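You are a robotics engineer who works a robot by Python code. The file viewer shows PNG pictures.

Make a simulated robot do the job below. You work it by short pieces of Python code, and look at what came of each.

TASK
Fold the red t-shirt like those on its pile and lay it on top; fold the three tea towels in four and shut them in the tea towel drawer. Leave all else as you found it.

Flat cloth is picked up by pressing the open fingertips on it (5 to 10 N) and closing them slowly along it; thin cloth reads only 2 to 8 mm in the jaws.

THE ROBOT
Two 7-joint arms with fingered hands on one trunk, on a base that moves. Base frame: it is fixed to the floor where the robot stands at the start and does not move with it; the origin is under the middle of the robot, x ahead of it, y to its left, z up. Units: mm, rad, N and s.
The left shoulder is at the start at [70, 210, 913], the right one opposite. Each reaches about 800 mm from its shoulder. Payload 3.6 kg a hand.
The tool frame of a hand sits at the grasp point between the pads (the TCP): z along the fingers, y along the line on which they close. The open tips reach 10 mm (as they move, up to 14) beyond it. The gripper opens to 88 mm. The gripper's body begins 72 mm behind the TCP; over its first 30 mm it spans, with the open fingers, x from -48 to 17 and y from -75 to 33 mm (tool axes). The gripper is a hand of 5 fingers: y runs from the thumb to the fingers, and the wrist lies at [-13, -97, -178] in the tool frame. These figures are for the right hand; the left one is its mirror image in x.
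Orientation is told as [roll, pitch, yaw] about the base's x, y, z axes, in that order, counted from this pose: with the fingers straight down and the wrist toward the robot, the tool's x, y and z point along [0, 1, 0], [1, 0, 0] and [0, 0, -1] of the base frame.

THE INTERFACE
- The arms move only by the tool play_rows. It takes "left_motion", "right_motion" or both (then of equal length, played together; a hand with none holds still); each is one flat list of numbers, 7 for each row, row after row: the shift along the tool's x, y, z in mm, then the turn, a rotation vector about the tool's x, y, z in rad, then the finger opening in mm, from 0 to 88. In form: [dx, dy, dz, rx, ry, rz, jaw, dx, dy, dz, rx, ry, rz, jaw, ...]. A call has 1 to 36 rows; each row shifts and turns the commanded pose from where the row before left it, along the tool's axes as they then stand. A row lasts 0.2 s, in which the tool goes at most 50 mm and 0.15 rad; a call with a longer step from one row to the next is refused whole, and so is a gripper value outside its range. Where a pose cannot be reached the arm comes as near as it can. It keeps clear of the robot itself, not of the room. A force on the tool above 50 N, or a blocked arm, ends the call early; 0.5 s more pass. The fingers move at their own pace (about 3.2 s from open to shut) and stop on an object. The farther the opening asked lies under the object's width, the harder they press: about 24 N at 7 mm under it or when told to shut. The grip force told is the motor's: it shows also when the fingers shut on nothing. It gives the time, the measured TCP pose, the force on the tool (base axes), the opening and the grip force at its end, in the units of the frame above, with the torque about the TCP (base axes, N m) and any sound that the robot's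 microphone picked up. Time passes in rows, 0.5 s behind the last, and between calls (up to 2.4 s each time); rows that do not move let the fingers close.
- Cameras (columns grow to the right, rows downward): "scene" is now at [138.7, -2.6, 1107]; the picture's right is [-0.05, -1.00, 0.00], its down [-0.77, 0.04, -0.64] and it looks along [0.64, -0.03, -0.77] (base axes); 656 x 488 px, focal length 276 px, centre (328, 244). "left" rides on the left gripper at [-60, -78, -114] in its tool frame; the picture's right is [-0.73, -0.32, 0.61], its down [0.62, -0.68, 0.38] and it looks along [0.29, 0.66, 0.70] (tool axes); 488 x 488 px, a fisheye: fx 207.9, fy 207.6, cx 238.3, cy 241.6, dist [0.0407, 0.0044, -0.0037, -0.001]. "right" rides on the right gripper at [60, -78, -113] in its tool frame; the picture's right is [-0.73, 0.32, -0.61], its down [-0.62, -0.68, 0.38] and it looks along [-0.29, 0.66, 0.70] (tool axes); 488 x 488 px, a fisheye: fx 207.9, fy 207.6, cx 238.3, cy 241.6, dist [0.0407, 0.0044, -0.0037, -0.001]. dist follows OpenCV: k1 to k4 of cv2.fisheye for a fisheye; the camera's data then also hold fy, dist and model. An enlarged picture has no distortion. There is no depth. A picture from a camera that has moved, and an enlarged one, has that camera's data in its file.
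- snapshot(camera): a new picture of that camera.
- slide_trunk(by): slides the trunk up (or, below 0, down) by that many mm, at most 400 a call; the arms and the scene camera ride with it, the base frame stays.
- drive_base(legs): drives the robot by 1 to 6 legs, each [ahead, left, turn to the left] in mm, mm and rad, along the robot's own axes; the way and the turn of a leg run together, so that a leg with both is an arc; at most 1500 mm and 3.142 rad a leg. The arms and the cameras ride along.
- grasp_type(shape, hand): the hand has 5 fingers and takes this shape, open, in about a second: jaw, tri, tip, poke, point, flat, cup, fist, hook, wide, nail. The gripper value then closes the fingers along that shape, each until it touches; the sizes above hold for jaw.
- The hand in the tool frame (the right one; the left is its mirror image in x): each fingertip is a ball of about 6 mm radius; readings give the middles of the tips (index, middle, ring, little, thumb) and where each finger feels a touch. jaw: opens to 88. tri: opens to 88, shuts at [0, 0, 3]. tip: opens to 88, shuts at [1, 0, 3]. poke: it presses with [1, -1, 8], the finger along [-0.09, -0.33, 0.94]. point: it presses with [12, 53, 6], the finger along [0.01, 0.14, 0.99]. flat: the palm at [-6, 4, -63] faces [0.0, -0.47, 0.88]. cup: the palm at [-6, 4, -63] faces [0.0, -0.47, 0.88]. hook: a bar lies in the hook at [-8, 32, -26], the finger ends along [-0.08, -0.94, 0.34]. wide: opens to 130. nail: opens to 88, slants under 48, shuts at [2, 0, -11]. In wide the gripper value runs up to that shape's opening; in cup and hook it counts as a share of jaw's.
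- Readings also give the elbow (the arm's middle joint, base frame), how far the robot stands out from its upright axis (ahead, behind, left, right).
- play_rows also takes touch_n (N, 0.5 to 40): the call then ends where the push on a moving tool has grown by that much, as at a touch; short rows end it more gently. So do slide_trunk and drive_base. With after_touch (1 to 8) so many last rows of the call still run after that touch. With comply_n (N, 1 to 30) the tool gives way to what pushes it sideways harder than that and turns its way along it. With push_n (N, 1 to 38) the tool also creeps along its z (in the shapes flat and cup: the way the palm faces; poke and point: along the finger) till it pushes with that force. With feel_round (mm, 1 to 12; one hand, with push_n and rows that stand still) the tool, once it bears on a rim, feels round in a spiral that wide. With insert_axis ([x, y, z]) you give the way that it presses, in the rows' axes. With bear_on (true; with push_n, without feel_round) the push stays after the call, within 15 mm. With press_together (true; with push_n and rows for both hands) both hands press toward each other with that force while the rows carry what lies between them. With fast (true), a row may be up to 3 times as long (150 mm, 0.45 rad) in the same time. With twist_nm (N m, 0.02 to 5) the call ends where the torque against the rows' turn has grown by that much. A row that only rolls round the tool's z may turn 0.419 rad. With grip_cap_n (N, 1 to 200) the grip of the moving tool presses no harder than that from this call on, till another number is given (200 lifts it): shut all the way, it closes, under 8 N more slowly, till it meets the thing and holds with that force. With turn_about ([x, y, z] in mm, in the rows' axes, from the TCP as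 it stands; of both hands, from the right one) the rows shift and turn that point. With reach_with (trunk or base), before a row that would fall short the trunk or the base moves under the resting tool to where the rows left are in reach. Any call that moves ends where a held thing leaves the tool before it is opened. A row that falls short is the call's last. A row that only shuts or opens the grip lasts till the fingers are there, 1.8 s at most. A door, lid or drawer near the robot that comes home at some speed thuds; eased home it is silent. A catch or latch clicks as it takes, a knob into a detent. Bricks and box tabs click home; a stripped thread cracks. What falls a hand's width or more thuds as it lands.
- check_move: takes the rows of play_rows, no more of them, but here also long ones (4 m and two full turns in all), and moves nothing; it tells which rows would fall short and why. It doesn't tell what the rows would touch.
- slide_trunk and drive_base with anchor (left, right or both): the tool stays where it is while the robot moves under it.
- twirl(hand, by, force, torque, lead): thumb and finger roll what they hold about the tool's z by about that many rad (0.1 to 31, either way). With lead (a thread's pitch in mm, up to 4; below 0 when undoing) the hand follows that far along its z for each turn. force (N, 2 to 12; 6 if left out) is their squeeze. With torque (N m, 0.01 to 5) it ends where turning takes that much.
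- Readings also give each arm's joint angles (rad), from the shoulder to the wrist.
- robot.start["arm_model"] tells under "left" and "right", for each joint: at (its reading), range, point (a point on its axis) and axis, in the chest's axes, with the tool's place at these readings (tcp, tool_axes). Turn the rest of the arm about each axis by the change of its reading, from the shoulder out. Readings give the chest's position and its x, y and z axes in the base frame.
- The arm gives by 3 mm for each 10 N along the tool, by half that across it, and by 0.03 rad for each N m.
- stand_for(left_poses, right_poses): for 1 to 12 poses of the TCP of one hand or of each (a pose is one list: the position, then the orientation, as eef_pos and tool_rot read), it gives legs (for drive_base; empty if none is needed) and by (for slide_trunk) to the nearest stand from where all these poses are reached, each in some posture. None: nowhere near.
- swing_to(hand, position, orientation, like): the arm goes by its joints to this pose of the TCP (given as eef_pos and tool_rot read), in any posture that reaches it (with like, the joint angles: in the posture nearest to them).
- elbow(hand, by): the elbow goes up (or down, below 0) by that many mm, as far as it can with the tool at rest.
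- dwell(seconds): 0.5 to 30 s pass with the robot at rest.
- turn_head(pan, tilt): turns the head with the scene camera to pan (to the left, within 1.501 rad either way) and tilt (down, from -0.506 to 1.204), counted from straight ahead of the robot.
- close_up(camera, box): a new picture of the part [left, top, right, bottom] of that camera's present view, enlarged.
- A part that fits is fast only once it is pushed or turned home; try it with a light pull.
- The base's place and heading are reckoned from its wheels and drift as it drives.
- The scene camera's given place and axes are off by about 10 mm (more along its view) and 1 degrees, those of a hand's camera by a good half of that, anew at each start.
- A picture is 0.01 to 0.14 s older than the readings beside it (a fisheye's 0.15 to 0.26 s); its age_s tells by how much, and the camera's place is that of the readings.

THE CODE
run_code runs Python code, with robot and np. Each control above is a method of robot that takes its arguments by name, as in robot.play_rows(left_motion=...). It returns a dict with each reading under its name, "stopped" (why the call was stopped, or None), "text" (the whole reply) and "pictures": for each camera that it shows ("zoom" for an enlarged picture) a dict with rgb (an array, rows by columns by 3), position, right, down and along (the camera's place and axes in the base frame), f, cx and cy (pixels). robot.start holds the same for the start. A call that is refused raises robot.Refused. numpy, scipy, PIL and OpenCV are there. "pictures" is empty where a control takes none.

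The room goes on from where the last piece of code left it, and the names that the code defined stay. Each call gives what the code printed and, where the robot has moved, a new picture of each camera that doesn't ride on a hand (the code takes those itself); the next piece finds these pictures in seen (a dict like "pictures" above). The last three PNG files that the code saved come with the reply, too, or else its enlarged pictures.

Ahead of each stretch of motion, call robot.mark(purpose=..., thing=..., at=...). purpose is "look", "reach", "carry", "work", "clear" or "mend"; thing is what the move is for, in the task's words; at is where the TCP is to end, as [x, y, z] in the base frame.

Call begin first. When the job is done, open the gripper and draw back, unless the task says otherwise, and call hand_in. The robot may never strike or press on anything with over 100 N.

Request:
begin()

```text
The code runs in /workdir/runs/start0.
clock: 0.0
left_eef_pos: [430.6, 337.4, 810.8]
left_tool_rot: [0.0, 0.002, 0.0]
left_ft_force: [0.0, 0.0, 0.0]
left_ft_torque: [0.0, 0.0, 0.0]
left_opening: 87.8
left_finger_force: 0.0
left_shape: jaw
left_fingertips: [[-5.3, 48.3, 2.0], [9.2, 50.1, 2.7], [22.9, 49.3, -1.0], [36.0, 48.6, -15.5], [-0.1, -49.9, 0.8]]
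left_joint angles: [2.443, 1.555, -2.161, 2.267, 1.333, -1.293, 0.745]
left_elbow: [101.0, 517.0, 925.0]
right_eef_pos: [568.3, -14.8, 973.4]
right_tool_rot: [0.0, 0.002, 0.0]
right_ft_force: [0.0, 0.0, 0.0]
right_ft_torque: [0.0, 0.0, 0.0]
right_opening: 87.8
right_finger_force: 0.0
right_shape: jaw
right_fingertips: [[4.3, 49.3, 2.0], [-9.0, 50.4, 2.8], [-22.4, 50.0, 0.2], [-36.6, 47.9, -16.0], [0.2, -50.2, 0.9]]
right_joint angles: [2.435, 0.215, -2.068, 1.372, -1.253, 1.185, -2.1]
right_elbow: [279.0, -251.0, 1136.0]
trunk travel left (down, up): [-448.0, 492.0]
robot x, y, heading: [0.8, -1.7, 0.002]
stands out: [630.0, 270.0, 580.0, 320.0]
chest position: [2.1, 1.2, 912.5]
chest axes: [[1.0, 0.0, -0.0023], [0.0, 1.0, -0.0013], [0.0023, 0.0013, 1.0]]
head pan, tilt: [-0.047, 0.88]
at 0 s; pictures: scene
```

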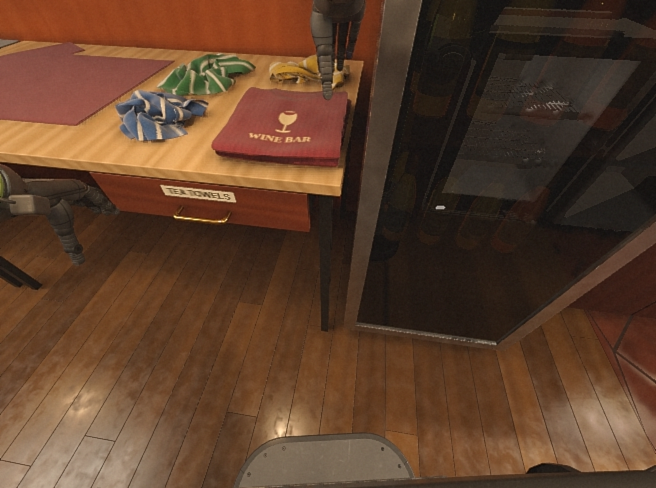

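```python
import numpy as np, cv2
from PIL import Image
print(robot.start.keys())
for k,v in robot.start.items():
    if k not in ('pictures','text'): print(k, v)
p=robot.start['pictures']['scene']
print({k:v for k,v in p.items() if k!='rgb'})
r=robot.close_up(camera='scene', box=[0,20,220,184])
r=robot.close_up(camera='scene', box=[180,30,400,194])
r=robot.close_up(camera='scene', box=[80,140,340,334])
```

```text
dict_keys(['stopped', 'text', 'clock', 'left_eef_pos', 'left_tool_rot', 'left_ft_force', 'left_ft_torque', 'left_opening', 'left_finger_force', 'left_shape', 'left_fingertips', 'left_joint angles', 'left_elbow', 'right_eef_pos', 'right_tool_rot', 'right_ft_force', 'right_ft_torque', 'right_opening', 'right_finger_force', 'right_shape', 'right_fingertips', 'right_joint angles', 'right_elbow', 'trunk travel left (down, up)', 'robot x, y, heading', 'stands out', 'chest position', 'chest axes', 'head pan, tilt', 'pictures', 'arm_model'])
stopped None
clock 0.0
left_eef_pos [430.6, 337.4, 810.8]
left_tool_rot [0.0, 0.002, 0.0]
left_ft_force [0.0, 0.0, 0.0]
left_ft_torque [0.0, 0.0, 0.0]
left_opening 87.8
left_finger_force 0.0
left_shape jaw
left_fingertips [[-5.3, 48.3, 2.0], [9.2, 50.1, 2.7], [22.9, 49.3, -1.0], [36.0, 48.6, -15.5], [-0.1, -49.9, 0.8]]
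left_joint angles [2.443, 1.555, -2.161, 2.267, 1.333, -1.293, 0.745]
left_elbow [101.0, 517.0, 925.0]
right_eef_pos [568.3, -14.8, 973.4]
right_tool_rot [0.0, 0.002, 0.0]
right_ft_force [0.0, 0.0, 0.0]
right_ft_torque [0.0, 0.0, 0.0]
right_opening 87.8
right_finger_force 0.0
right_shape jaw
right_fingertips [[4.3, 49.3, 2.0], [-9.0, 50.4, 2.8], [-22.4, 50.0, 0.2], [-36.6, 47.9, -16.0], [0.2, -50.2, 0.9]]
right_joint angles [2.435, 0.215, -2.068, 1.372, -1.253, 1.185, -2.1]
right_elbow [279.0, -251.0, 1136.0]
trunk travel left (down, up) [-448.0, 492.0]
robot x, y, heading [0.8, -1.7, 0.002]
stands out [630.0, 270.0, 580.0, 320.0]
chest position [2.1, 1.2, 912.5]
chest axes [[1.0, 0.0, -0.0023], [0.0, 1.0, -0.0013], [0.0023, 0.0013, 1.0]]
head pan, tilt [-0.047, 0.88]
arm_model {'left': {'at': [2.44381, 1.55439, -2.16019, 2.26788, 1.33413, -1.29329, 0.74543], 'range': [[-1.15192, 2.96706], [-0.40143, 2.56563], [-2.56563, 2.56563], [0.03491, 2.51327], [-2.86234, 2.86234], [-1.41372, 1.41372], [-3.00197, 3.00197]], 'point': [[67.9, 141.1, 0.5], [67.9, 209.1, 0.6], [68.9, 301.1, 1.9], [99.1, 515.4, 13.0], [185.1, 476.6, 37.9], [329.5, 347.4, 78.9], [362.7, 347.5, 35.1]], 'axis': [[0.0, -1.0, -0.0013], [-0.7677, -0.0009, 0.6408], [-0.0105, -0.9998, -0.0139], [0.282, 0.0104, -0.9594], [-0.7289, 0.6525, -0.2072], [-0.5404, -0.7341, -0.4111], [-0.604, -0.0018, 0.797]], 'slides': [False, False, False, False, False, False, False], 'tcp': [426.8, 335.2, -98.6], 'tool_axes': [[-0.0003, 1.0, 0.002], [1.0, 0.0003, 0.0027], [0.0027, 0.002, -1.0]]}, 'right': {'at': [2.43404, 0.21468, -2.06787, 1.372, -1.25262, 1.18543, -2.10015], 'range': [[-1.15192, 2.96706], [-0.40143, 2.56563], [-2.56563, 2.56563], [0.03491, 2.51327], [-2.86234, 2.86234], [-1.41372, 1.41372], [-3.00197, 3.00197]], 'point':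 [[67.9, -143.6, 0.1], [67.9, -211.5, 0.0], [126.2, -231.2, 68.5], [276.3, -252.2, 223.3], [347.5, -188.7, 244.1], [466.3, -30.3, 241.1], [499.6, -30.2, 197.3]], 'axis': [[0.0, -1.0, -0.0013], [0.7614, 0.0009, -0.6483], [0.6334, -0.214, 0.7437], [-0.6035, 0.465, 0.6478], [0.6, 0.7999, -0.0152], [-0.6876, 0.5059, -0.5208], [0.6044, 0.0015, -0.7967]], 'slides': [False, False, False, False, False, False, False], 'tcp': [563.8, -17.3, 63.6], 'tool_axes': [[0.0, 1.0, 0.0018], [1.0, 0.0, 0.0033], [0.0033, 0.0018, -1.0]]}}
{'position': array([ 138.7,   -2.6, 1107. ]), 'right': array([-0.0474, -0.9989,  0.0014]), 'down': array([-0.7707,  0.0357, -0.6362]), 'along': array([ 0.6355, -0.0313, -0.7715]), 'f': 276.3, 'cx': 328.0, 'cy': 244.0, 'age_s': 0.039}
at 0 s; pictures: 002_zoom.png, 003_zoom.png, 004_zoom.png
```

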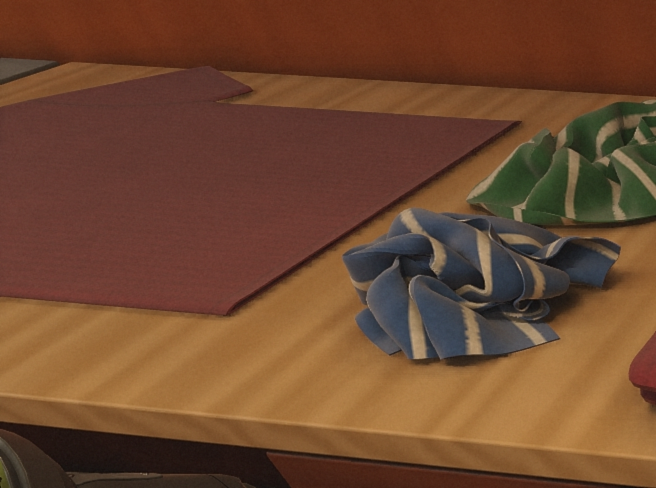

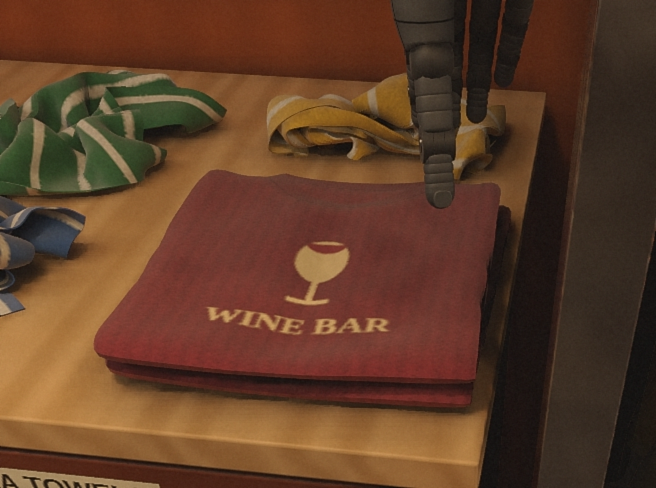

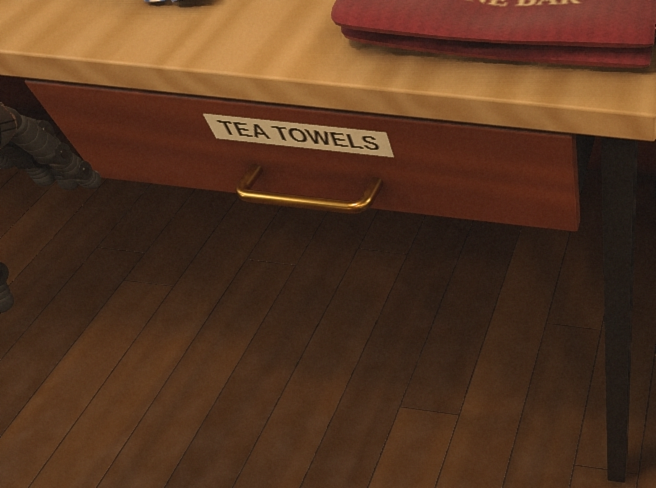

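```python
S0=robot.start['pictures']['scene']
robot.mark(purpose='look', thing='red t-shirt', at=[430.6,337.4,810.8])
r=robot.turn_head(pan=0.65, tilt=0.6)
print(r['text'])
for c in ('left','right'):
    q=robot.snapshot(camera=c)
    print(q['pictures'].keys())
    Image.fromarray(q['pictures'][c]['rgb']).save(c+'.png')
    globals()['H0'+c]=q['pictures'][c]
```

```text
clock: 1.5
left_eef_pos: [430.4, 337.2, 810.9]
left_tool_rot: [-0.002, 0.003, 0.0]
left_ft_force: [0.1, 0.0, 0.1]
left_ft_torque: [0.01, 0.02, 0.01]
left_opening: 87.8
left_finger_force: 0.1
left_shape: jaw
left_fingertips: [[-5.3, 48.3, 2.0], [9.2, 50.1, 2.7], [22.9, 49.3, -1.0], [36.0, 48.6, -15.5], [-0.1, -49.9, 0.8]]
left_joint angles: [2.443, 1.553, -2.161, 2.267, 1.335, -1.293, 0.745]
left_elbow: [101.0, 517.0, 925.0]
right_eef_pos: [568.3, -14.7, 973.7]
right_tool_rot: [-0.002, 0.002, 0.0]
right_ft_force: [0.1, -0.1, -0.2]
right_ft_torque: [0.02, -0.01, 0.01]
right_opening: 87.8
right_finger_force: 0.0
right_shape: jaw
right_fingertips: [[4.3, 49.3, 2.0], [-9.0, 50.4, 2.8], [-22.4, 50.0, 0.2], [-36.6, 47.9, -16.0], [0.2, -50.2, 0.9]]
right_joint angles: [2.433, 0.213, -2.066, 1.37, -1.251, 1.187, -2.103]
right_elbow: [279.0, -250.0, 1135.0]
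trunk travel left (down, up): [-448.0, 492.0]
robot x, y, heading: [0.8, -1.7, 0.002]
stands out: [630.0, 270.0, 580.0, 320.0]
chest position: [2.1, 1.2, 912.5]
chest axes: [[1.0, 0.0, -0.0023], [0.0, 1.0, -0.0014], [0.0023, 0.0014, 1.0]]
head pan, tilt: [0.649, 0.6]
dict_keys(['left'])
dict_keys(['right'])
at 1 s; pictures: scene, left.png, right.png
```

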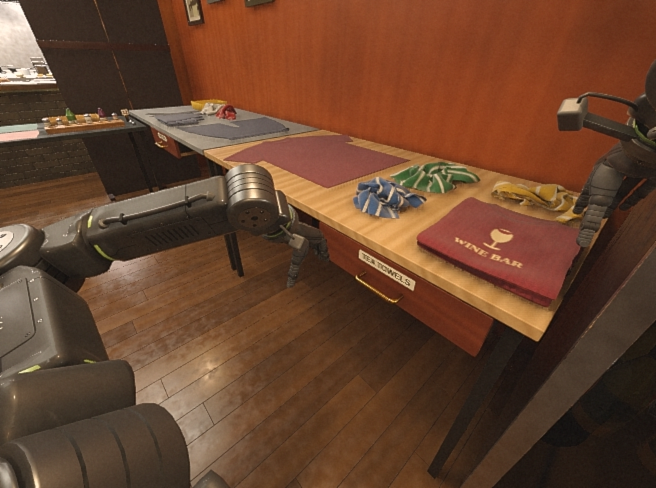

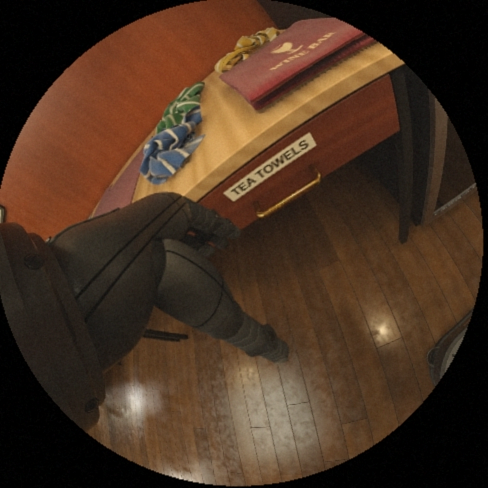

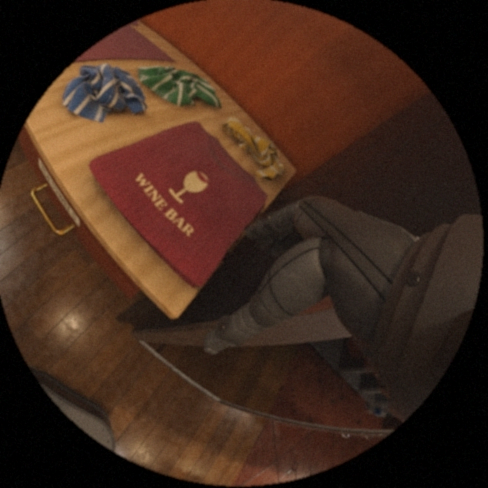

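```python
S1=seen['scene']
print({k:v for k,v in S1.items() if k!='rgb'})
print({k:v for k,v in H0left.items() if k!='rgb'})
print({k:v for k,v in H0right.items() if k!='rgb'})
def ray(p,u,v):
    if 'dist' in p and p.get('dist') is not None:
        K=np.array([[p['f'],0,p['cx']],[0,p.get('fy',p['f']),p['cy']],[0,0,1]])
        xd=(u-p['cx'])/p['f']; yd=(v-p['cy'])/p.get('fy',p['f'])
        td=np.hypot(xd,yd); k=p['dist']; t=td
        for _ in range(20):
            t=td/(1+k[0]*t**2+k[1]*t**4+k[2]*t**6+k[3]*t**8)
        d=np.sin(t)*(xd*np.array(p['right'])+yd*np.array(p['down']))/max(td,1e-9)+np.cos(t)*np.array(p['along'])
    else:
        d=np.array(p['along'])+(u-p['cx'])/p['f']*np.array(p['right'])+(v-p['cy'])/p['f']*np.array(p['down'])
    return np.array(p['position'],float), d/np.linalg.norm(d)
def onz(p,u,v,z):
    o,d=ray(p,u,v); return o+d*(z-o[2])/d[2]
def proj(p,X):
    X=np.array(X,float)-np.array(p['position'])
    x,y,z=X@np.array(p['right']),X@np.array(p['down']),X@np.array(p['along'])
    if 'dist' in p and p.get('dist') is not None:
        r=np.hypot(x,y); t=np.arctan2(r,z); k=p['dist']
        td=t*(1+k[0]*t**2+k[1]*t**4+k[2]*t**6+k[3]*t**8)
        return np.array([p['cx']+p['f']*td*x/r, p['cy']+p.get('fy',p['f'])*td*y/r])
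    return np.array([p['cx']+p['f']*x/z,p['cy']+p['f']*y/z])
def tri(*obs):
    A=np.zeros((3,3));b=np.zeros(3);rs=[]
    for p,u,v in obs:
        o,d=ray(p,u,v);M=np.eye(3)-np.outer(d,d);A+=M;b+=M@o;rs.append((o,M))
    X=np.linalg.solve(A,b)
    return X.round(1),[round(float(np.linalg.norm(M@(X-o))),1) for o,M in rs]
print('front right corner',tri((S0,341,186),(H0right,175,318)))
print('back right corner',tri((S0,363,61),(H0right,297,170)))
print('wine glass',tri((S0,287,120),(H0right,195,183),(H0left,286,48)))
print('handle R',tri((S0,226,222),(H0right,59,234),(H0left,319,180)))
print('handle L',tri((S0,174,216),(H0right,33,191),(H0left,259,216)))
z1=robot.close_up(camera='scene', box=[200,100,440,280])
z2=robot.close_up(camera='scene', box=[110,70,330,234])
z3=robot.close_up(camera='scene', box=[330,140,610,348])
```

```text
{'position': array([ 132.9,   62.6, 1133.2]), 'right': array([ 6.046e-01, -7.965e-01, -3.000e-04]), 'down': array([-0.4515, -0.3424, -0.824 ]), 'along': array([ 0.6562,  0.4983, -0.5666]), 'f': 276.3, 'cx': 328.0, 'cy': 244.0, 'age_s': 0.034}
{'position': array([351.6, 276.8, 924.9]), 'right': array([-0.3247, -0.7263, -0.6058]), 'down': array([-0.6825,  0.6234, -0.3816]), 'along': array([ 0.6548,  0.2896, -0.6981]), 'f': 207.9, 'cx': 238.3, 'cy': 241.6, 'fy': 207.6, 'dist': array([ 0.0407,  0.0044, -0.0037, -0.001 ]), 'model': 'fisheye', 'age_s': 0.192}
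{'position': array([ 491.1,   46. , 1086.5]), 'right': array([ 0.3242, -0.7256,  0.607 ]), 'down': array([-0.6823, -0.6239, -0.3813]), 'along': array([ 0.6553, -0.2905, -0.6973]), 'f': 207.9, 'cx': 238.3, 'cy': 241.6, 'fy': 207.6, 'dist': array([ 0.0407,  0.0044, -0.0037, -0.001 ]), 'model': 'fisheye', 'age_s': 0.249}
front right corner (array([580.7, -50.1, 752.2]), [0.2, 0.2])
back right corner (array([1456.2, -217.9,  713.6]), [12.2, 12.2])
wine glass (array([780.3,  60.4, 805.4]), [12.7, 13.3, 6.8])
handle R (array([591.3, 211.5, 655.9]), [5.3, 8.1, 3.7])
handle L (array([616.6, 332.6, 656.7]), [5.0, 5.6, 3.6])
at 1 s; pictures: 009_zoom.png, 010_zoom.png, 011_zoom.png
```

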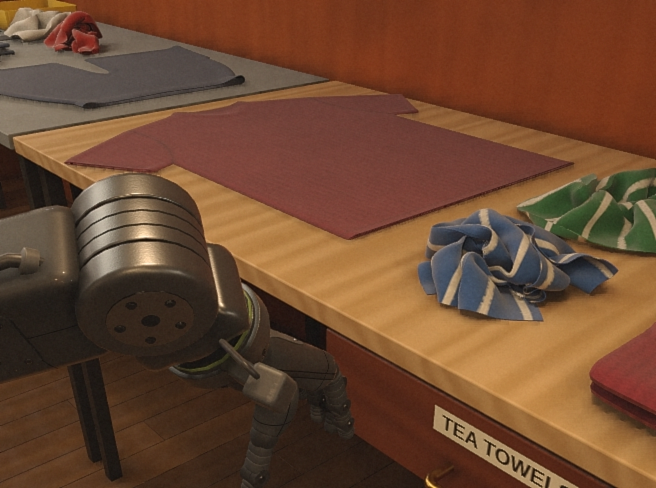

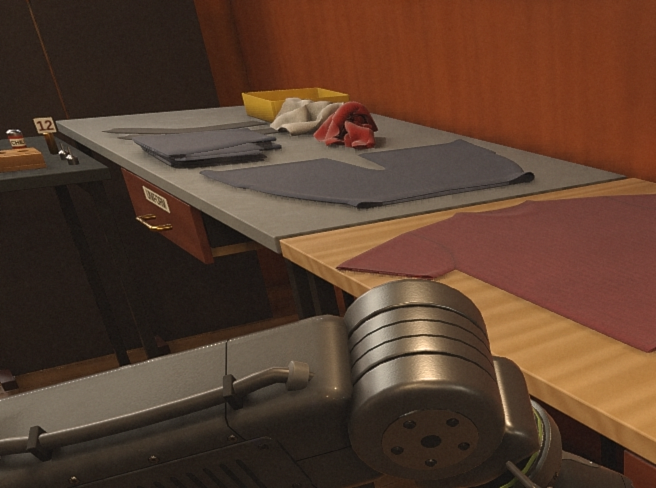

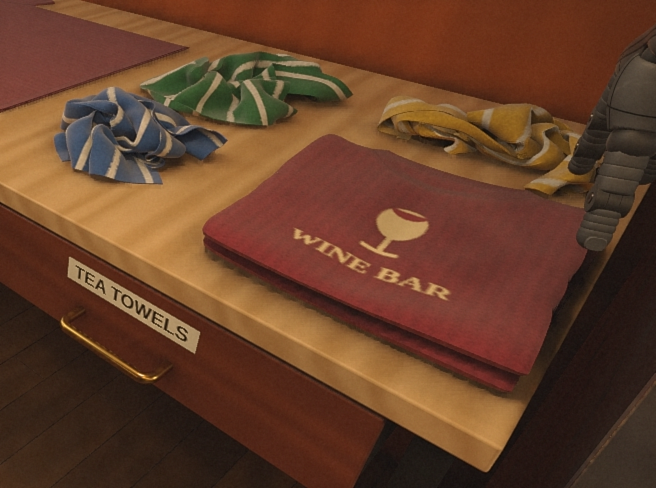

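```python
def projN(p,X):
    X=X-np.array(p['position'])
    x,y,z=X@np.array(p['right']),X@np.array(p['down']),X@np.array(p['along'])
    if p.get('dist') is not None:
        r=np.hypot(x,y)+1e-9; t=np.arctan2(r,z); k=p['dist']
        td=t*(1+k[0]*t**2+k[1]*t**4+k[2]*t**6+k[3]*t**8)
        u=p['cx']+p['f']*td*x/r; v=p['cy']+p.get('fy',p['f'])*td*y/r
        bad=t>1.15
    else:
        u=p['cx']+p['f']*x/z; v=p['cy']+p['f']*y/z; bad=z<=1
    u=np.where(bad,-1e3,u); v=np.where(bad,-1e3,v)
    return u,v
def top(p,z,x0,x1,y0,y1,s=1.0,name=None,grid=100):
    # image: up = +x, left=+y
    xs=np.arange(x1,x0,-1/s); ys=np.arange(y1,y0,-1/s)
    Y,X=np.meshgrid(ys,xs)
    P=np.stack([X,Y,np.full_like(X,z)],-1)
    u,v=projN(p,P)
    im=cv2.remap(np.ascontiguousarray(p['rgb']),u.astype(np.float32),v.astype(np.float32),cv2.INTER_CUBIC)
    if grid:
        ov=im.copy()
        for x in np.arange(np.ceil(x0/grid)*grid,x1,grid):
            r=int((x1-x)*s); cv2.line(ov,(0,r),(im.shape[1],r),(255,255,255),1)
        for y in np.arange(np.ceil(y0/grid)*grid,y1,grid):
            c=int((y1-y)*s); cv2.line(ov,(c,0),(c,im.shape[0]),(255,255,255),1)
        im=cv2.addWeighted(im,0.75,ov,0.25,0)
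        for x in np.arange(np.ceil(x0/grid)*grid,x1,grid):
            cv2.putText(im,str(int(x)),(2,int((x1-x)*s)-2),0,0.4,(0,255,255),1)
        for y in np.arange(np.ceil(y0/grid)*grid,y1,grid):
            cv2.putText(im,str(int(y)),(int((y1-y)*s)+2,12),0,0.4,(0,255,255),1)
    if name: Image.fromarray(im).save(name)
    return im
top(S0,750,450,1650,-300,2100,0.5,'a.png')
top(S1,750,450,1650,-300,2100,0.5,'b.png')
top(H0right,750,450,1650,-300,2100,0.5,'c.png')
print(onz(S0,325,330,0))
```

```text
[590.99423813 -13.26693157   0.        ]
at 1 s; pictures: a.png, b.png, c.png
```

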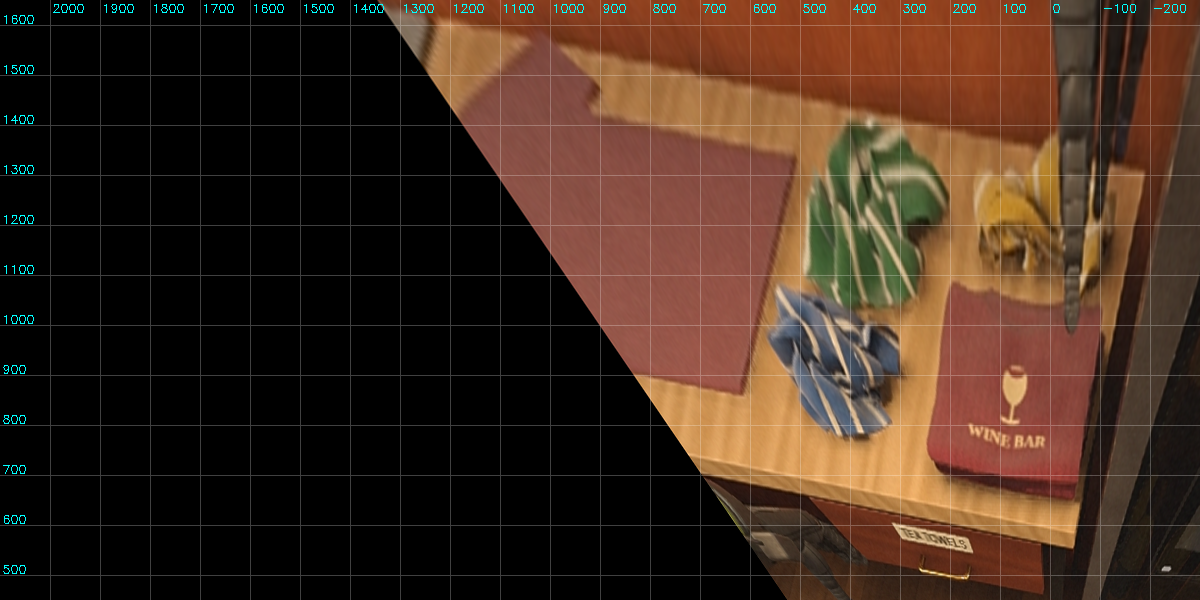

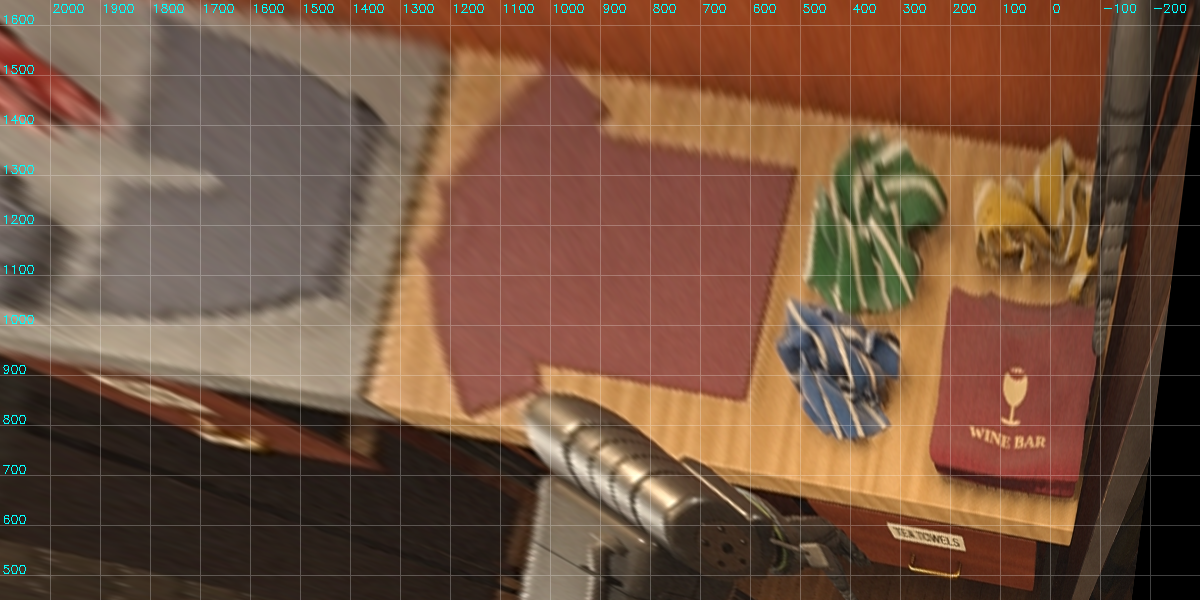

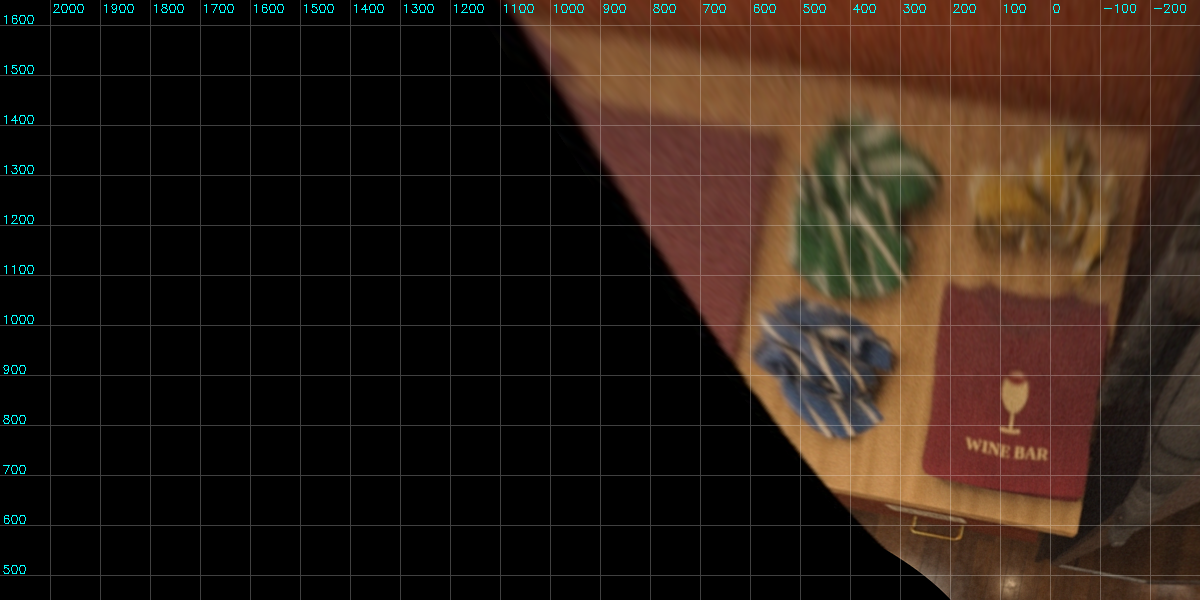

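```python
from scipy.spatial.transform import Rotation as Rot, Slerp
from scipy.optimize import least_squares
R0=np.array([[0,1,0],[1,0,0],[0,0,-1]],float).T
def rpy2R(r): return Rot.from_euler('xyz',r).as_matrix()@R0
def R2rpy(R): return Rot.from_matrix(R@R0.T).as_euler('xyz')
AM=robot.start['arm_model']
def rodr(a,t):
    K=np.array([[0,-a[2],a[1]],[a[2],0,-a[0]],[-a[1],a[0],0]]); return np.eye(3)+np.sin(t)*K+(1-np.cos(t))*K@K
def fk(h,q,full=False):
    m=AM[h]; R=np.eye(3); t=np.zeros(3); pts=[];axs=[]
    for i in range(7):
        a=np.array(m['axis'][i]);a=a/np.linalg.norm(a); p=np.array(m['point'][i])
        pts.append(R@p+t); axs.append(R@a)
        Ri=rodr(a,q[i]-m['at'][i]); t=R@(p-Ri@p)+t; R=R@Ri
    P=R@np.array(m['tcp'])+t; Q=R@np.array(m['tool_axes']).T
    return (P,Q,np.array(pts),np.array(axs)) if full else (P,Q)
def ik(h,P,Q,q0,iters=80):
    m=AM[h]; lo,hi=np.array(m['range']).T; lo=lo+0.03;hi=hi-0.03; q=np.clip(np.array(q0,float),lo,hi)
    for it in range(iters):
        p,R,pts,axs=fk(h,q,True)
        e=np.r_[P-p,200*Rot.from_matrix(Q@R.T).as_rotvec()]
        if np.linalg.norm(e)<0.3: break
        J=np.vstack([np.cross(axs,p-pts).T,200*axs.T])
        free=np.ones(7,bool)
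        for _ in range(3):
            Jf=J*free
            dq=Jf.T@np.linalg.solve(Jf@Jf.T+100*np.eye(6),e)
            bad=((q<=lo+1e-6)&(dq<0))|((q>=hi-1e-6)&(dq>0))
            if not bad.any(): break
            free&=~bad
        n=np.abs(dq).max()
        if n>0.25: dq*=0.25/n
        q=np.clip(q+dq,lo,hi)
    return q,np.linalg.norm(e)
for h in ('left','right'):
    print(fk(h,r[h+'_joint angles'],True)[2].round(0))
qL0=np.array(AM['left']['at']);qR0=np.array(AM['right']['at'])
# reach map (chest frame), table 360 below the shoulder
for dz in (-250,-360):
  for yaw in (0,-0.8,-1.57,0.8):
    print('dz',dz,'yaw',yaw)
    for x in range(800,199,-100):
        s=''
        for y in range(600,-401,-100):
            q,e=ik('left',np.array([x,y,dz]),rpy2R([0,0,yaw]),qL0,60)
            s+=' #' if e<2 else ' .'
        print(x,s)
```

```text
[[ 68. 141.   0.]
 [ 68. 209.   1.]
 [ 69. 301.   2.]
 [ 99. 515.  13.]
 [185. 477.  38.]
 [330. 347.  79.]
 [363. 347.  35.]]
[[  68. -144.    0.]
 [  68. -212.    0.]
 [ 126. -231.   68.]
 [ 277. -252.  223.]
 [ 348. -188.  244.]
 [ 466.  -30.  241.]
 [ 499.  -29.  197.]]
dz -250 yaw 0
800  . . . . . . . . . . .
700  . . # # # # # . . . .
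600  # # # # # # # # . . .
500  # # # # # # # # # . .
400  # # # # . # # # # . .
300  # # # . . . # # . . .
200  # # . . . . . . . . .
dz -250 yaw -0.8
800  . . . . . . . . . . .
700  . . . # # # # . . . .
600  . . # # # # # # # . .
500  . # # # # # # # # . .
400  # # # # # # # # # # .
300  # # # # . . . # # . .
200  # # # . . . . # # . .
dz -250 yaw -1.57
800  . . . . . . . . . . .
700  . . . . . . . . . . .
600  . . . # # # # # . . .
500  . . # # # # # # # . .
400  . . # # # # # # # # .
300  . # # # # # # # # # .
200  . # # # . . . # # . .
dz -250 yaw 0.8
800  . . . . . . . . . . .
700  . . # # # # . . . . .
600  # # # # # # # . . . .
500  # # # # # # # # . . .
400  # # . . # # # . . . .
300  # # . . . . . . . . .
200  # # . . . . . . . . .
dz -360 yaw 0
800  . . . . . . . . . . .
700  . . # # # # # . . . .
600  . # # # # # # # . . .
500  # # # # # # # # # . .
400  # # # # # # # # # . .
300  # # # # . . # # . . .
200  # # # . . . . . . . .
dz -360 yaw -0.8
800  . . . . . . . . . . .
700  . . . . . # . . . . .
600  . . # # # # # # . . .
500  . # # # # # # # # . .
400  # # # # # # # # # . .
300  . # # # # # # # # # .
200  # # # # . . . # # . .
dz -360 yaw -1.57
800  . . . . . . . . . . .
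700  . . . . . . . . . . .
600  . . . . # # # . . . .
500  . . # # # # # # # . .
400  . # # # # # # # . . .
300  . # # # # # # # # # .
200  # # # # # . # # # # .
dz -360 yaw 0.8
800  . . . . . . . . . . .
700  . . # # # . . . . . .
600  # # # # # # # . . . .
500  # # # # # # # . . . .
400  # # # # # # # . . . .
300  # # # . . . . . . . .
200  # # . . . . . . . . .
at 1 s; pictures: none, as the robot has not moved
```

```python
TH=-0.187
n_=np.array([np.cos(TH),np.sin(TH)]); l_=np.array([-np.sin(TH),np.cos(TH)]); O_=np.array([583.,-48.])
last=r
def leg_to(xy,th):
    x,y,h=last['robot x, y, heading']
    d=np.array([[np.cos(h),np.sin(h)],[-np.sin(h),np.cos(h)]])@(np.array(xy)-[x,y]); t=th-h
    if abs(t)>1e-4:
        V=np.array([[np.sin(t),-(1-np.cos(t))],[1-np.cos(t),np.sin(t)]])/t; d=np.linalg.solve(V,d)
    return [float(d[0]),float(d[1]),float(t)]
def brief(r):
    print('t',r['clock'],'stopped',r['stopped'],'base',r['robot x, y, heading'],'chest z',r['chest position'][2])
    for h in ('left','right'):
        print(' ',h,r[h+'_eef_pos'],r[h+'_tool_rot'],'F',r[h+'_ft_force'],'open',r[h+'_opening'],'grip',r[h+'_finger_force'],'elb',r[h+'_elbow'])
tgt=O_+980*l_-300*n_
robot.mark(purpose='reach', thing='red t-shirt', at=[float(tgt[0]+480),float(tgt[1]+250),1010.])
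last=robot.slide_trunk(by=200); brief(last)
last=robot.drive_base(legs=[leg_to(tgt,TH)]); brief(last)
last=robot.turn_head(pan=0.0, tilt=0.8)
print(last['text'])
```

```text
t 4.4 stopped None base [0.8, -1.7, 0.002] chest z 1112.1
  left [430.4, 337.5, 1010.0] [-0.002, 0.003, 0.0] F [0.1, 0.6, -0.3] open 87.8 grip 0.1 elb [101.0, 517.0, 1124.0]
  right [568.0, -14.5, 1172.6] [-0.002, 0.002, 0.0] F [-0.3, -0.6, -0.5] open 87.8 grip 0.2 elb [279.0, -251.0, 1335.0]
t 10.1 stopped None base [475.7, 974.9, -0.193] chest z 1112.0
  left [965.4, 1221.2, 1010.6] [-0.002, 0.003, -0.197] F [-0.1, 0.1, 0.3] open 87.8 grip 0.1 elb [677.0, 1461.0, 1125.0]
  right [1031.6, 849.4, 1173.3] [-0.002, 0.002, -0.197] F [0.1, 0.1, 0.4] open 87.8 grip 0.0 elb [701.0, 673.0, 1335.0]
clock: 11.5
left_eef_pos: [965.1, 1220.4, 1010.8]
left_tool_rot: [-0.002, 0.003, -0.197]
left_ft_force: [0.1, -0.1, 0.6]
left_ft_torque: [0.02, 0.04, 0.0]
left_opening: 87.8
left_finger_force: 0.0
left_shape: jaw
left_fingertips: [[-5.3, 48.3, 2.0], [9.2, 50.1, 2.7], [22.9, 49.3, -1.0], [36.0, 48.6, -15.5], [-0.1, -49.9, 0.8]]
left_joint angles: [2.457, 1.555, -2.173, 2.267, 1.337, -1.295, 0.745]
left_elbow: [677.0, 1461.0, 1124.0]
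right_eef_pos: [1031.2, 848.5, 1173.4]
right_tool_rot: [-0.002, 0.002, -0.197]
right_ft_force: [0.2, 0.1, -0.5]
right_ft_torque: [0.0, -0.02, 0.0]
right_opening: 87.8
right_finger_force: 0.1
right_shape: jaw
right_fingertips: [[4.3, 49.3, 2.0], [-9.0, 50.4, 2.8], [-22.4, 50.0, 0.2], [-36.6, 47.9, -16.0], [0.2, -50.2, 0.9]]
right_joint angles: [2.433, 0.215, -2.065, 1.37, -1.253, 1.189, -2.101]
right_elbow: [701.0, 674.0, 1335.0]
trunk travel left (down, up): [-648.0, 292.0]
robot x, y, heading: [475.6, 974.7, -0.193]
stands out: [630.0, 270.0, 580.0, 320.0]
chest position: [479.5, 974.6, 1112.1]
chest axes: [[0.9807, -0.1957, -0.0023], [0.1957, 0.9807, -0.0013], [0.0025, 0.0009, 1.0]]
head pan, tilt: [0.0, 0.798]
at 12 s; pictures: scene
```

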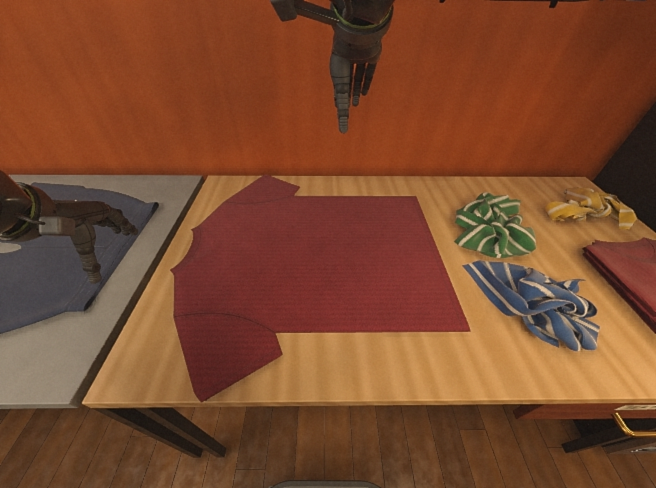

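```python
S2=seen['scene']
for nm,uv in dict(FL=(83,402),FR=(650,398),BL=(207,176),BR=(585,177)).items(): print(nm,onz(S2,*uv,750).round(0))
a=onz(S2,83,402,750);b=onz(S2,650,398,750);print('front dir',np.arctan2(-(a-b)[0],(a-b)[1]))
a=onz(S2,207,176,750);b=onz(S2,585,177,750);print('back dir',np.arctan2(-(a-b)[0],(a-b)[1]),np.linalg.norm(a-b))
z1=robot.close_up(camera='scene', box=[150,160,490,413])
z2=robot.close_up(camera='scene', box=[436,170,656,370])
z3=robot.close_up(camera='scene', box=[160,290,310,410])
```

```text
FL [ 848. 1357.  750.]
FR [651. 333. 750.]
BL [1590. 1214.  750.]
BR [1311. -169.  750.]
front dir -0.18988411993395818
back dir -0.1993364762235654 1410.0179891511834
at 12 s; pictures: 016_zoom.png, 017_zoom.png, 018_zoom.png
```

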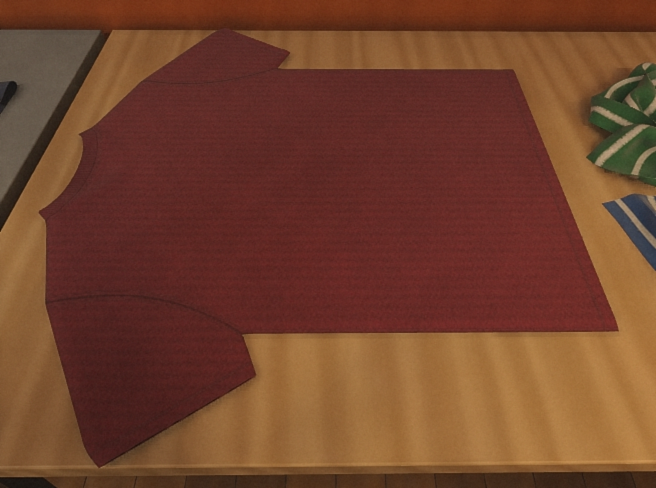

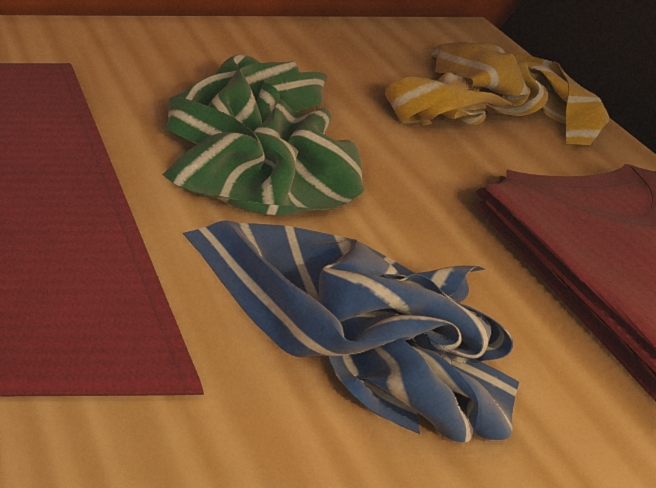

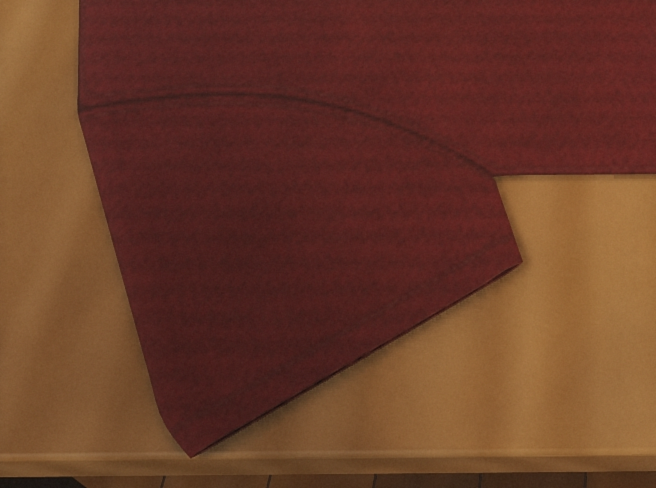

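```python
TH=-0.193; O3=np.array([578.,-27.,0.])
RT=Rot.from_euler('z',TH).as_matrix()
def toT(p): return RT.T@(np.array(p,float)-O3)
def toB(p): return RT@np.array(p,float)+O3
def picT(p):
    q=dict(p); q['position']=toT(p['position'])
    for k in ('right','down','along'): q[k]=RT.T@np.array(p[k])
    return q
def zoom(cam,box): return picT(robot.close_up(camera=cam,box=[int(b) for b in box])['pictures']['zoom'])
def snap(cam,name=None):
    p=picT(robot.snapshot(camera=cam)['pictures'][cam])
    if name: Image.fromarray(p['rgb']).save(name)
    return p
Z=picT(z1['pictures']['zoom'])
pts=dict(hemN=(618,330),hemF=(514,70),pitN=(244,333),cuffN1=(256,375),cuffN2=(100,466),shN=(47,302),neckN=(40,212),neckF=(80,134),shF=(143,81),cuffF2=(226,29),cuffF1=(290,52),pitF=(279,69))
for k,v in pts.items(): print(k,onz(Z,*v,752).round(0))
print('robot',toT(last['robot x, y, heading'][:2]+[0]))
top(Z,752,-50,800,600,1500,0.9,'a.png')
T0=picT(S0);T1=picT(S1);T2=picT(S2);TR0=picT(H0right);TL0=picT(H0left)
# pile corners
for nm,uv in dict(FL=(211.5,146),FR=(340,158),BL=(251,87),BR=(347.5,92)).items(): print('pile',nm,[onz(T0,*uv,z).round(0) for z in (775,790)])
print(tri((T0,211.5,146),(TR0,90,166),(TL0,253,102)))
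print(tri((T0,340,158),(TR0,197,285)))
print(tri((T0,251,87),(TR0,197,122),(T2,596,240)))
```

```text
hemN [134. 653. 752.]
hemF [624. 659. 752.]
pitN [ 132. 1073.  752.]
cuffN1 [  84. 1055.  752.]
cuffN2 [  -2. 1193.  752.]
shN [ 171. 1309.  752.]
neckN [ 306. 1370.  752.]
neckF [ 460. 1368.  752.]
shF [ 594. 1306.  752.]
cuffF2 [ 758. 1187.  752.]
cuffF1 [ 680. 1058.  752.]
pitF [ 628. 1074.  752.]
robot [-292.62888409  963.46094171    0.        ]
pile FL [array([ 74., 273., 775.]), array([ 51., 258., 790.])]
pile FR [array([ 70., -12., 775.]), array([ 47., -14., 790.])]
pile BL [array([392., 288., 775.]), array([354., 273., 790.])]
pile BR [array([399.,   5., 775.]), array([361.,   2., 790.])]
(array([ 42.1, 250.3, 801.7]), [4.9, 5.4, 3.2])
(array([ 70.3, -10.8, 774. ]), [1.4, 1.4])
(array([351.9, 271.9, 803.7]), [12.0, 6.6, 7.5])
at 12 s; pictures: a.png
```

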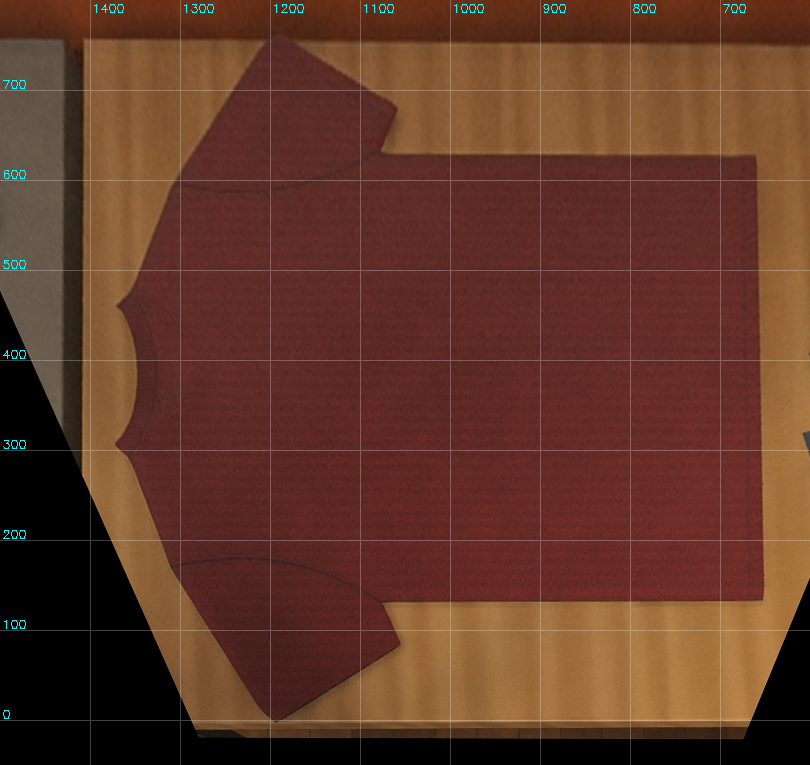

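```python
zp=zoom('scene',[546,225,656,335])
zh=zoom('scene',[400,280,510,362])
pr=snap('right','r.png'); pl=snap('left','l.png')
Image.fromarray(zp['rgb']).save('p.png')
```

```text
at 12 s; pictures: r.png, l.png, p.png
```

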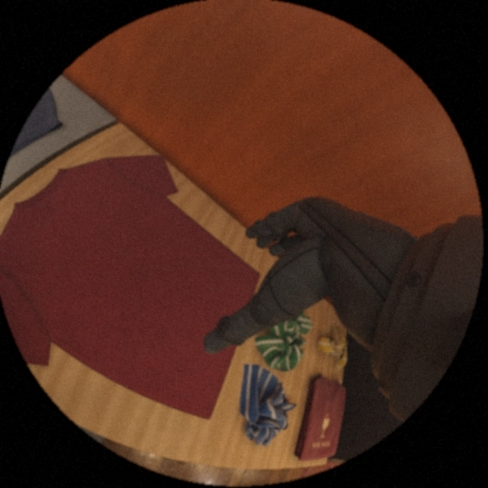

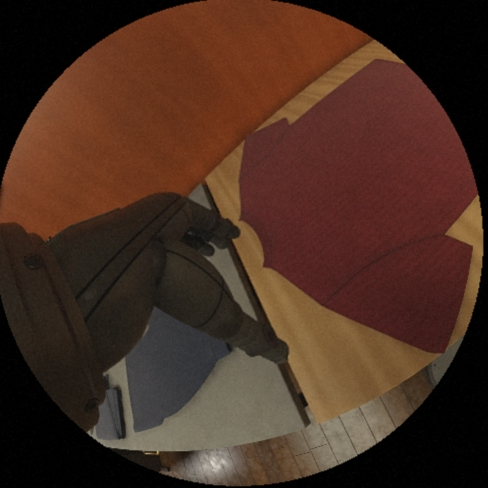

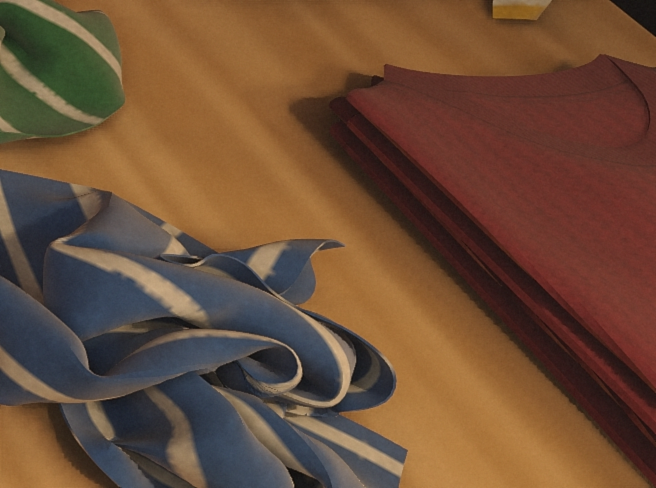

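```python
from scipy.interpolate import PchipInterpolator
HS=('left','right')
def cur(h): return toT(last[h+'_eef_pos']), RT.T@rpy2R(last[h+'_tool_rot'])
def ori(yaw=0,pitch=0,roll=0):
    # yaw about z; pitch>0 leans the fingers forward (along the hand's y); roll about the hand's forward axis
    return Rot.from_euler('z',yaw).as_matrix()@Rot.from_euler('y',-pitch).as_matrix()@Rot.from_euler('x',roll).as_matrix()@R0
JAW={'left':88.,'right':88.}
def W(p,R=None,j=None): return (np.array(p,float),R,j)
def sample(paths,v=42.,w=0.13,ease=True,start=None,jv=5.5,n=None):
    hs=list(paths); K=len(paths[hs[0]]); data={}
    for h in hs:
        p,R=cur(h) if not start or h not in start else start[h][:2]
        P=[p];Rs=[R];J=[JAW[h] if not start or h not in start else start[h][2]]
        for (pp,RR,jj) in paths[h]:
            P.append(pp);Rs.append(Rs[-1] if RR is None else RR);J.append(J[-1] if jj is None else jj)
        data[h]=(np.array(P),Rs,np.array(J,float))
    vs=np.broadcast_to(v,(K,))
    dt=[max(max(np.linalg.norm(data[h][0][i+1]-data[h][0][i])/vs[i],Rot.from_matrix(data[h][1][i].T@data[h][1][i+1]).magnitude()/w,abs(data[h][2][i+1]-data[h][2][i])/jv,0.05) for h in hs) for i in range(K)]
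    t=np.r_[0,np.cumsum(dt)]
    N=n or int(np.ceil(t[-1]+(1 if ease else 0)))
    while True:
        wts=np.ones(N)
        if ease and N>=4: wts[0]=wts[-1]=0.5
        s=np.cumsum(wts)/wts.sum()*t[-1]; s[-1]=t[-1]
        out={};ok=True
        for h in hs:
            P,Rs,J=data[h]
            pp=PchipInterpolator(t,P)(s); RR=Slerp(t,Rot.from_matrix(np.array(Rs)))(np.clip(s,0,t[-1])).as_matrix(); jj=np.interp(s,t,J)
            out[h]=list(zip(pp,RR,jj))
            if np.linalg.norm(np.diff(np.vstack([P[:1],pp]),axis=0),axis=1).max()>49: ok=False
        if ok: return out
        N+=1
def torows(h,poses,start=None):
    p,R=cur(h) if start is None else start; rows=[]
    for p2,R2,j in poses:
        rows+=list(R.T@(p2-p))+list(Rot.from_matrix(R.T@R2).as_rotvec())+[float(np.clip(j,0,130))]; p,R=p2,R2
    return [float(x) for x in rows]
def bT(r=None):
    r=r or last
    b=toT(r['robot x, y, heading'][:2]+[0])
    print('t',r['clock'],'stopped:',r['stopped'],'| baseT',b[:2].round(0),round(r['robot x, y, heading'][2]-TH,3),'chest z',r['chest position'][2])
    for h in HS:
        print(' ',h,toT(r[h+'_eef_pos']).round(1),(np.array(r[h+'_tool_rot'])-[0,0,TH]).round(2),'F',(RT.T@r[h+'_ft_force']).round(1),'open',r[h+'_opening'],'grip',r[h+'_finger_force'],'elb',toT(r[h+'_elbow']).round(0))
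    std=set(robot.start.keys())
    for k in r:
        if k not in std: print('  ',k,r[k])
def play(S,quiet=False,**kw):
    global last
    N=len(next(iter(S.values()))); allrows={h:torows(h,S[h]) for h in S}
    for a in range(0,N,36):
        last=robot.play_rows(**{h+'_motion':allrows[h][a*7:(a+36)*7] for h in S},**kw)
        for h in S: JAW[h]=S[h][min(a+36,N)-1][2]
        if last['stopped']: break
    if not quiet:
        bT()
        for h in S: print('   err',h,(cur(h)[0]-S[h][-1][0]).round(1),'rot',round(Rot.from_matrix(cur(h)[1].T@S[h][-1][1]).magnitude(),3),'rows',N)
    return last
def go(left=None,right=None,v=42.,w=0.13,ease=True,jv=5.5,n=None,**kw):
    paths={h:p for h,p in (('left',left),('right',right)) if p}
    return play(sample(paths,v,w,ease,jv=jv,n=n),**kw)
def chk(left=None,right=None):
    d={}
    for h,p in (('left',left),('right',right)):
        if p:
            R=cur(h)[1]; ps=[]
            for pp,RR,jj in p:
                R=R if RR is None else RR; ps.append((pp,R,40))
            d[h+'_motion']=torows(h,ps)
    q=robot.check_move(**d); print(q['text']); return q
def mark(purpose,thing,at): robot.mark(purpose=purpose,thing=thing,at=[float(x) for x in toB(at).round(0)])
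def simik(h,poses,chest=None,q0=None):
    C=toT(last['chest position']) if chest is None else np.array(chest,float)
    A=RT.T@np.array(last['chest axes']).T if chest is None else np.eye(3)
    q=np.array(last[h+'_joint angles']) if q0 is None else q0; res=[]
    for p,R,j in poses:
        q,e=ik(h,A.T@(p-C),A.T@R,q,40); res.append((q.copy(),e))
    return res
ZT=750
chk(left=[W([55,1185,850],ori(0)),W([55,1185,758]),W([130,1185,880]),W([240,1185,920]),W([430,1185,775])],
    right=[W([155,675,850],ori(0)),W([155,675,758]),W([190,675,820]),W([240,675,835]),W([330,675,775])])
print(tri((Z,100,466),(pl,443,353)), tri((Z,244,333),(pl,445,235),(pr,50,344)), tri((Z,618,330),(pr,210,419)), tri((Z,40,212),(pl,263,264)))
```

```text
left hand would fall short: row 1, 2, 3 (row 1: joint 4 at its end (1 is at the shoulder); short by 117.0 mm and 0.0 rad; another posture of the arm reaches the last pose; with reach_with the robot looks for a place from which the rows are in reach)
left fingertips at the last pose, as now bent (base frame): [[1274.0, 1039.0, 774.0], [1277.0, 1053.0, 773.0], [1280.0, 1066.0, 776.0], [1280.0, 1079.0, 792.0], [1177.0, 1063.0, 775.0]]
right fingertips at the last pose, as now bent (base frame): [[1079.0, 567.0, 773.0], [1078.0, 553.0, 772.0], [1075.0, 540.0, 775.0], [1070.0, 527.0, 791.0], [981.0, 581.0, 774.0]]
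(array([ -13.9, 1180.1,  789. ]), [3.8, 3.8]) (array([ 116.2, 1068.6,  782. ]), [1.1, 5.9, 5.8]) (array([131.5, 651.7, 763.1]), [6.6, 6.6]) (array([ 293.3, 1355.1,  772.4]), [3.4, 3.4])
at 12 s; pictures: scene
```

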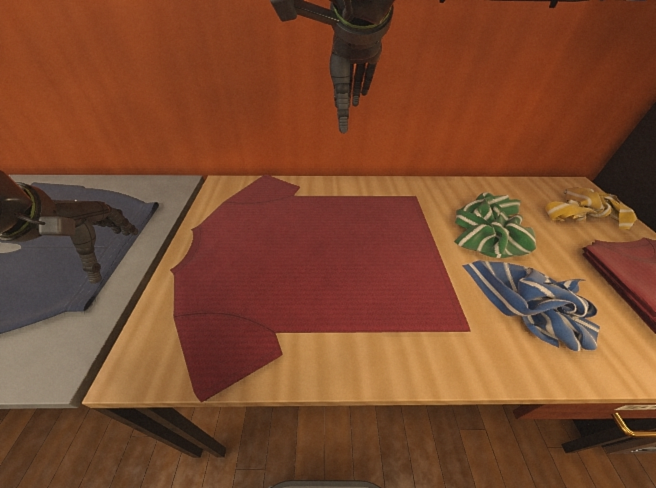

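```python
print(tri((T0,75,125),(Z,618,330)), tri((T0,174,61),(Z,514,70)), tri((T1,328,187),(Z,618,330)), tri((T1,410,160),(Z,514,70)),tri((T1,224,159),(Z,100,466)),tri((T1,205,150),(T2,83,402)))
for yaw in (-0.3,-0.5,-0.7,-0.9):
    print('yaw',yaw)
    q=robot.check_move(left_motion=torows('left',[(np.array([100,1220,900.]),ori(yaw),40),(np.array([62,1195,820.]),ori(yaw),40),(np.array([62,1195,770.]),ori(yaw),40),(np.array([90,1195,860.]),ori(yaw*0.8),40),(np.array([240,1195,930.]),ori(0),40),(np.array([425,1195,790.]),ori(-yaw),40)]))
    print(q['text'].split('\n')[0])
```

```text
(array([129.9, 658.4, 763.6]), [1.6, 1.6]) (array([622.1, 659.8, 754.3]), [0.6, 0.6]) (array([129.8, 658.2, 762.5]), [1.0, 1.0]) (array([617.7, 662. , 753.2]), [3.0, 3.0]) (array([-5.0000e-01,  1.1883e+03,  7.6040e+02]), [3.3, 3.3]) (array([1.4000e+00, 1.4071e+03, 7.5250e+02]), [3.2, 3.2])
yaw -0.3
left hand would fall short: row 2, 4 (row 2: joint 4 at its end (1 is at the shoulder); short by 58.0 mm and 0.0 rad; another posture of the arm reaches the last pose; with reach_with the robot looks for a place from which the rows are in reach)
yaw -0.5
every row is in reach
yaw -0.7
every row is in reach
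yaw -0.9
every row is in reach
at 12 s; pictures: scene
```

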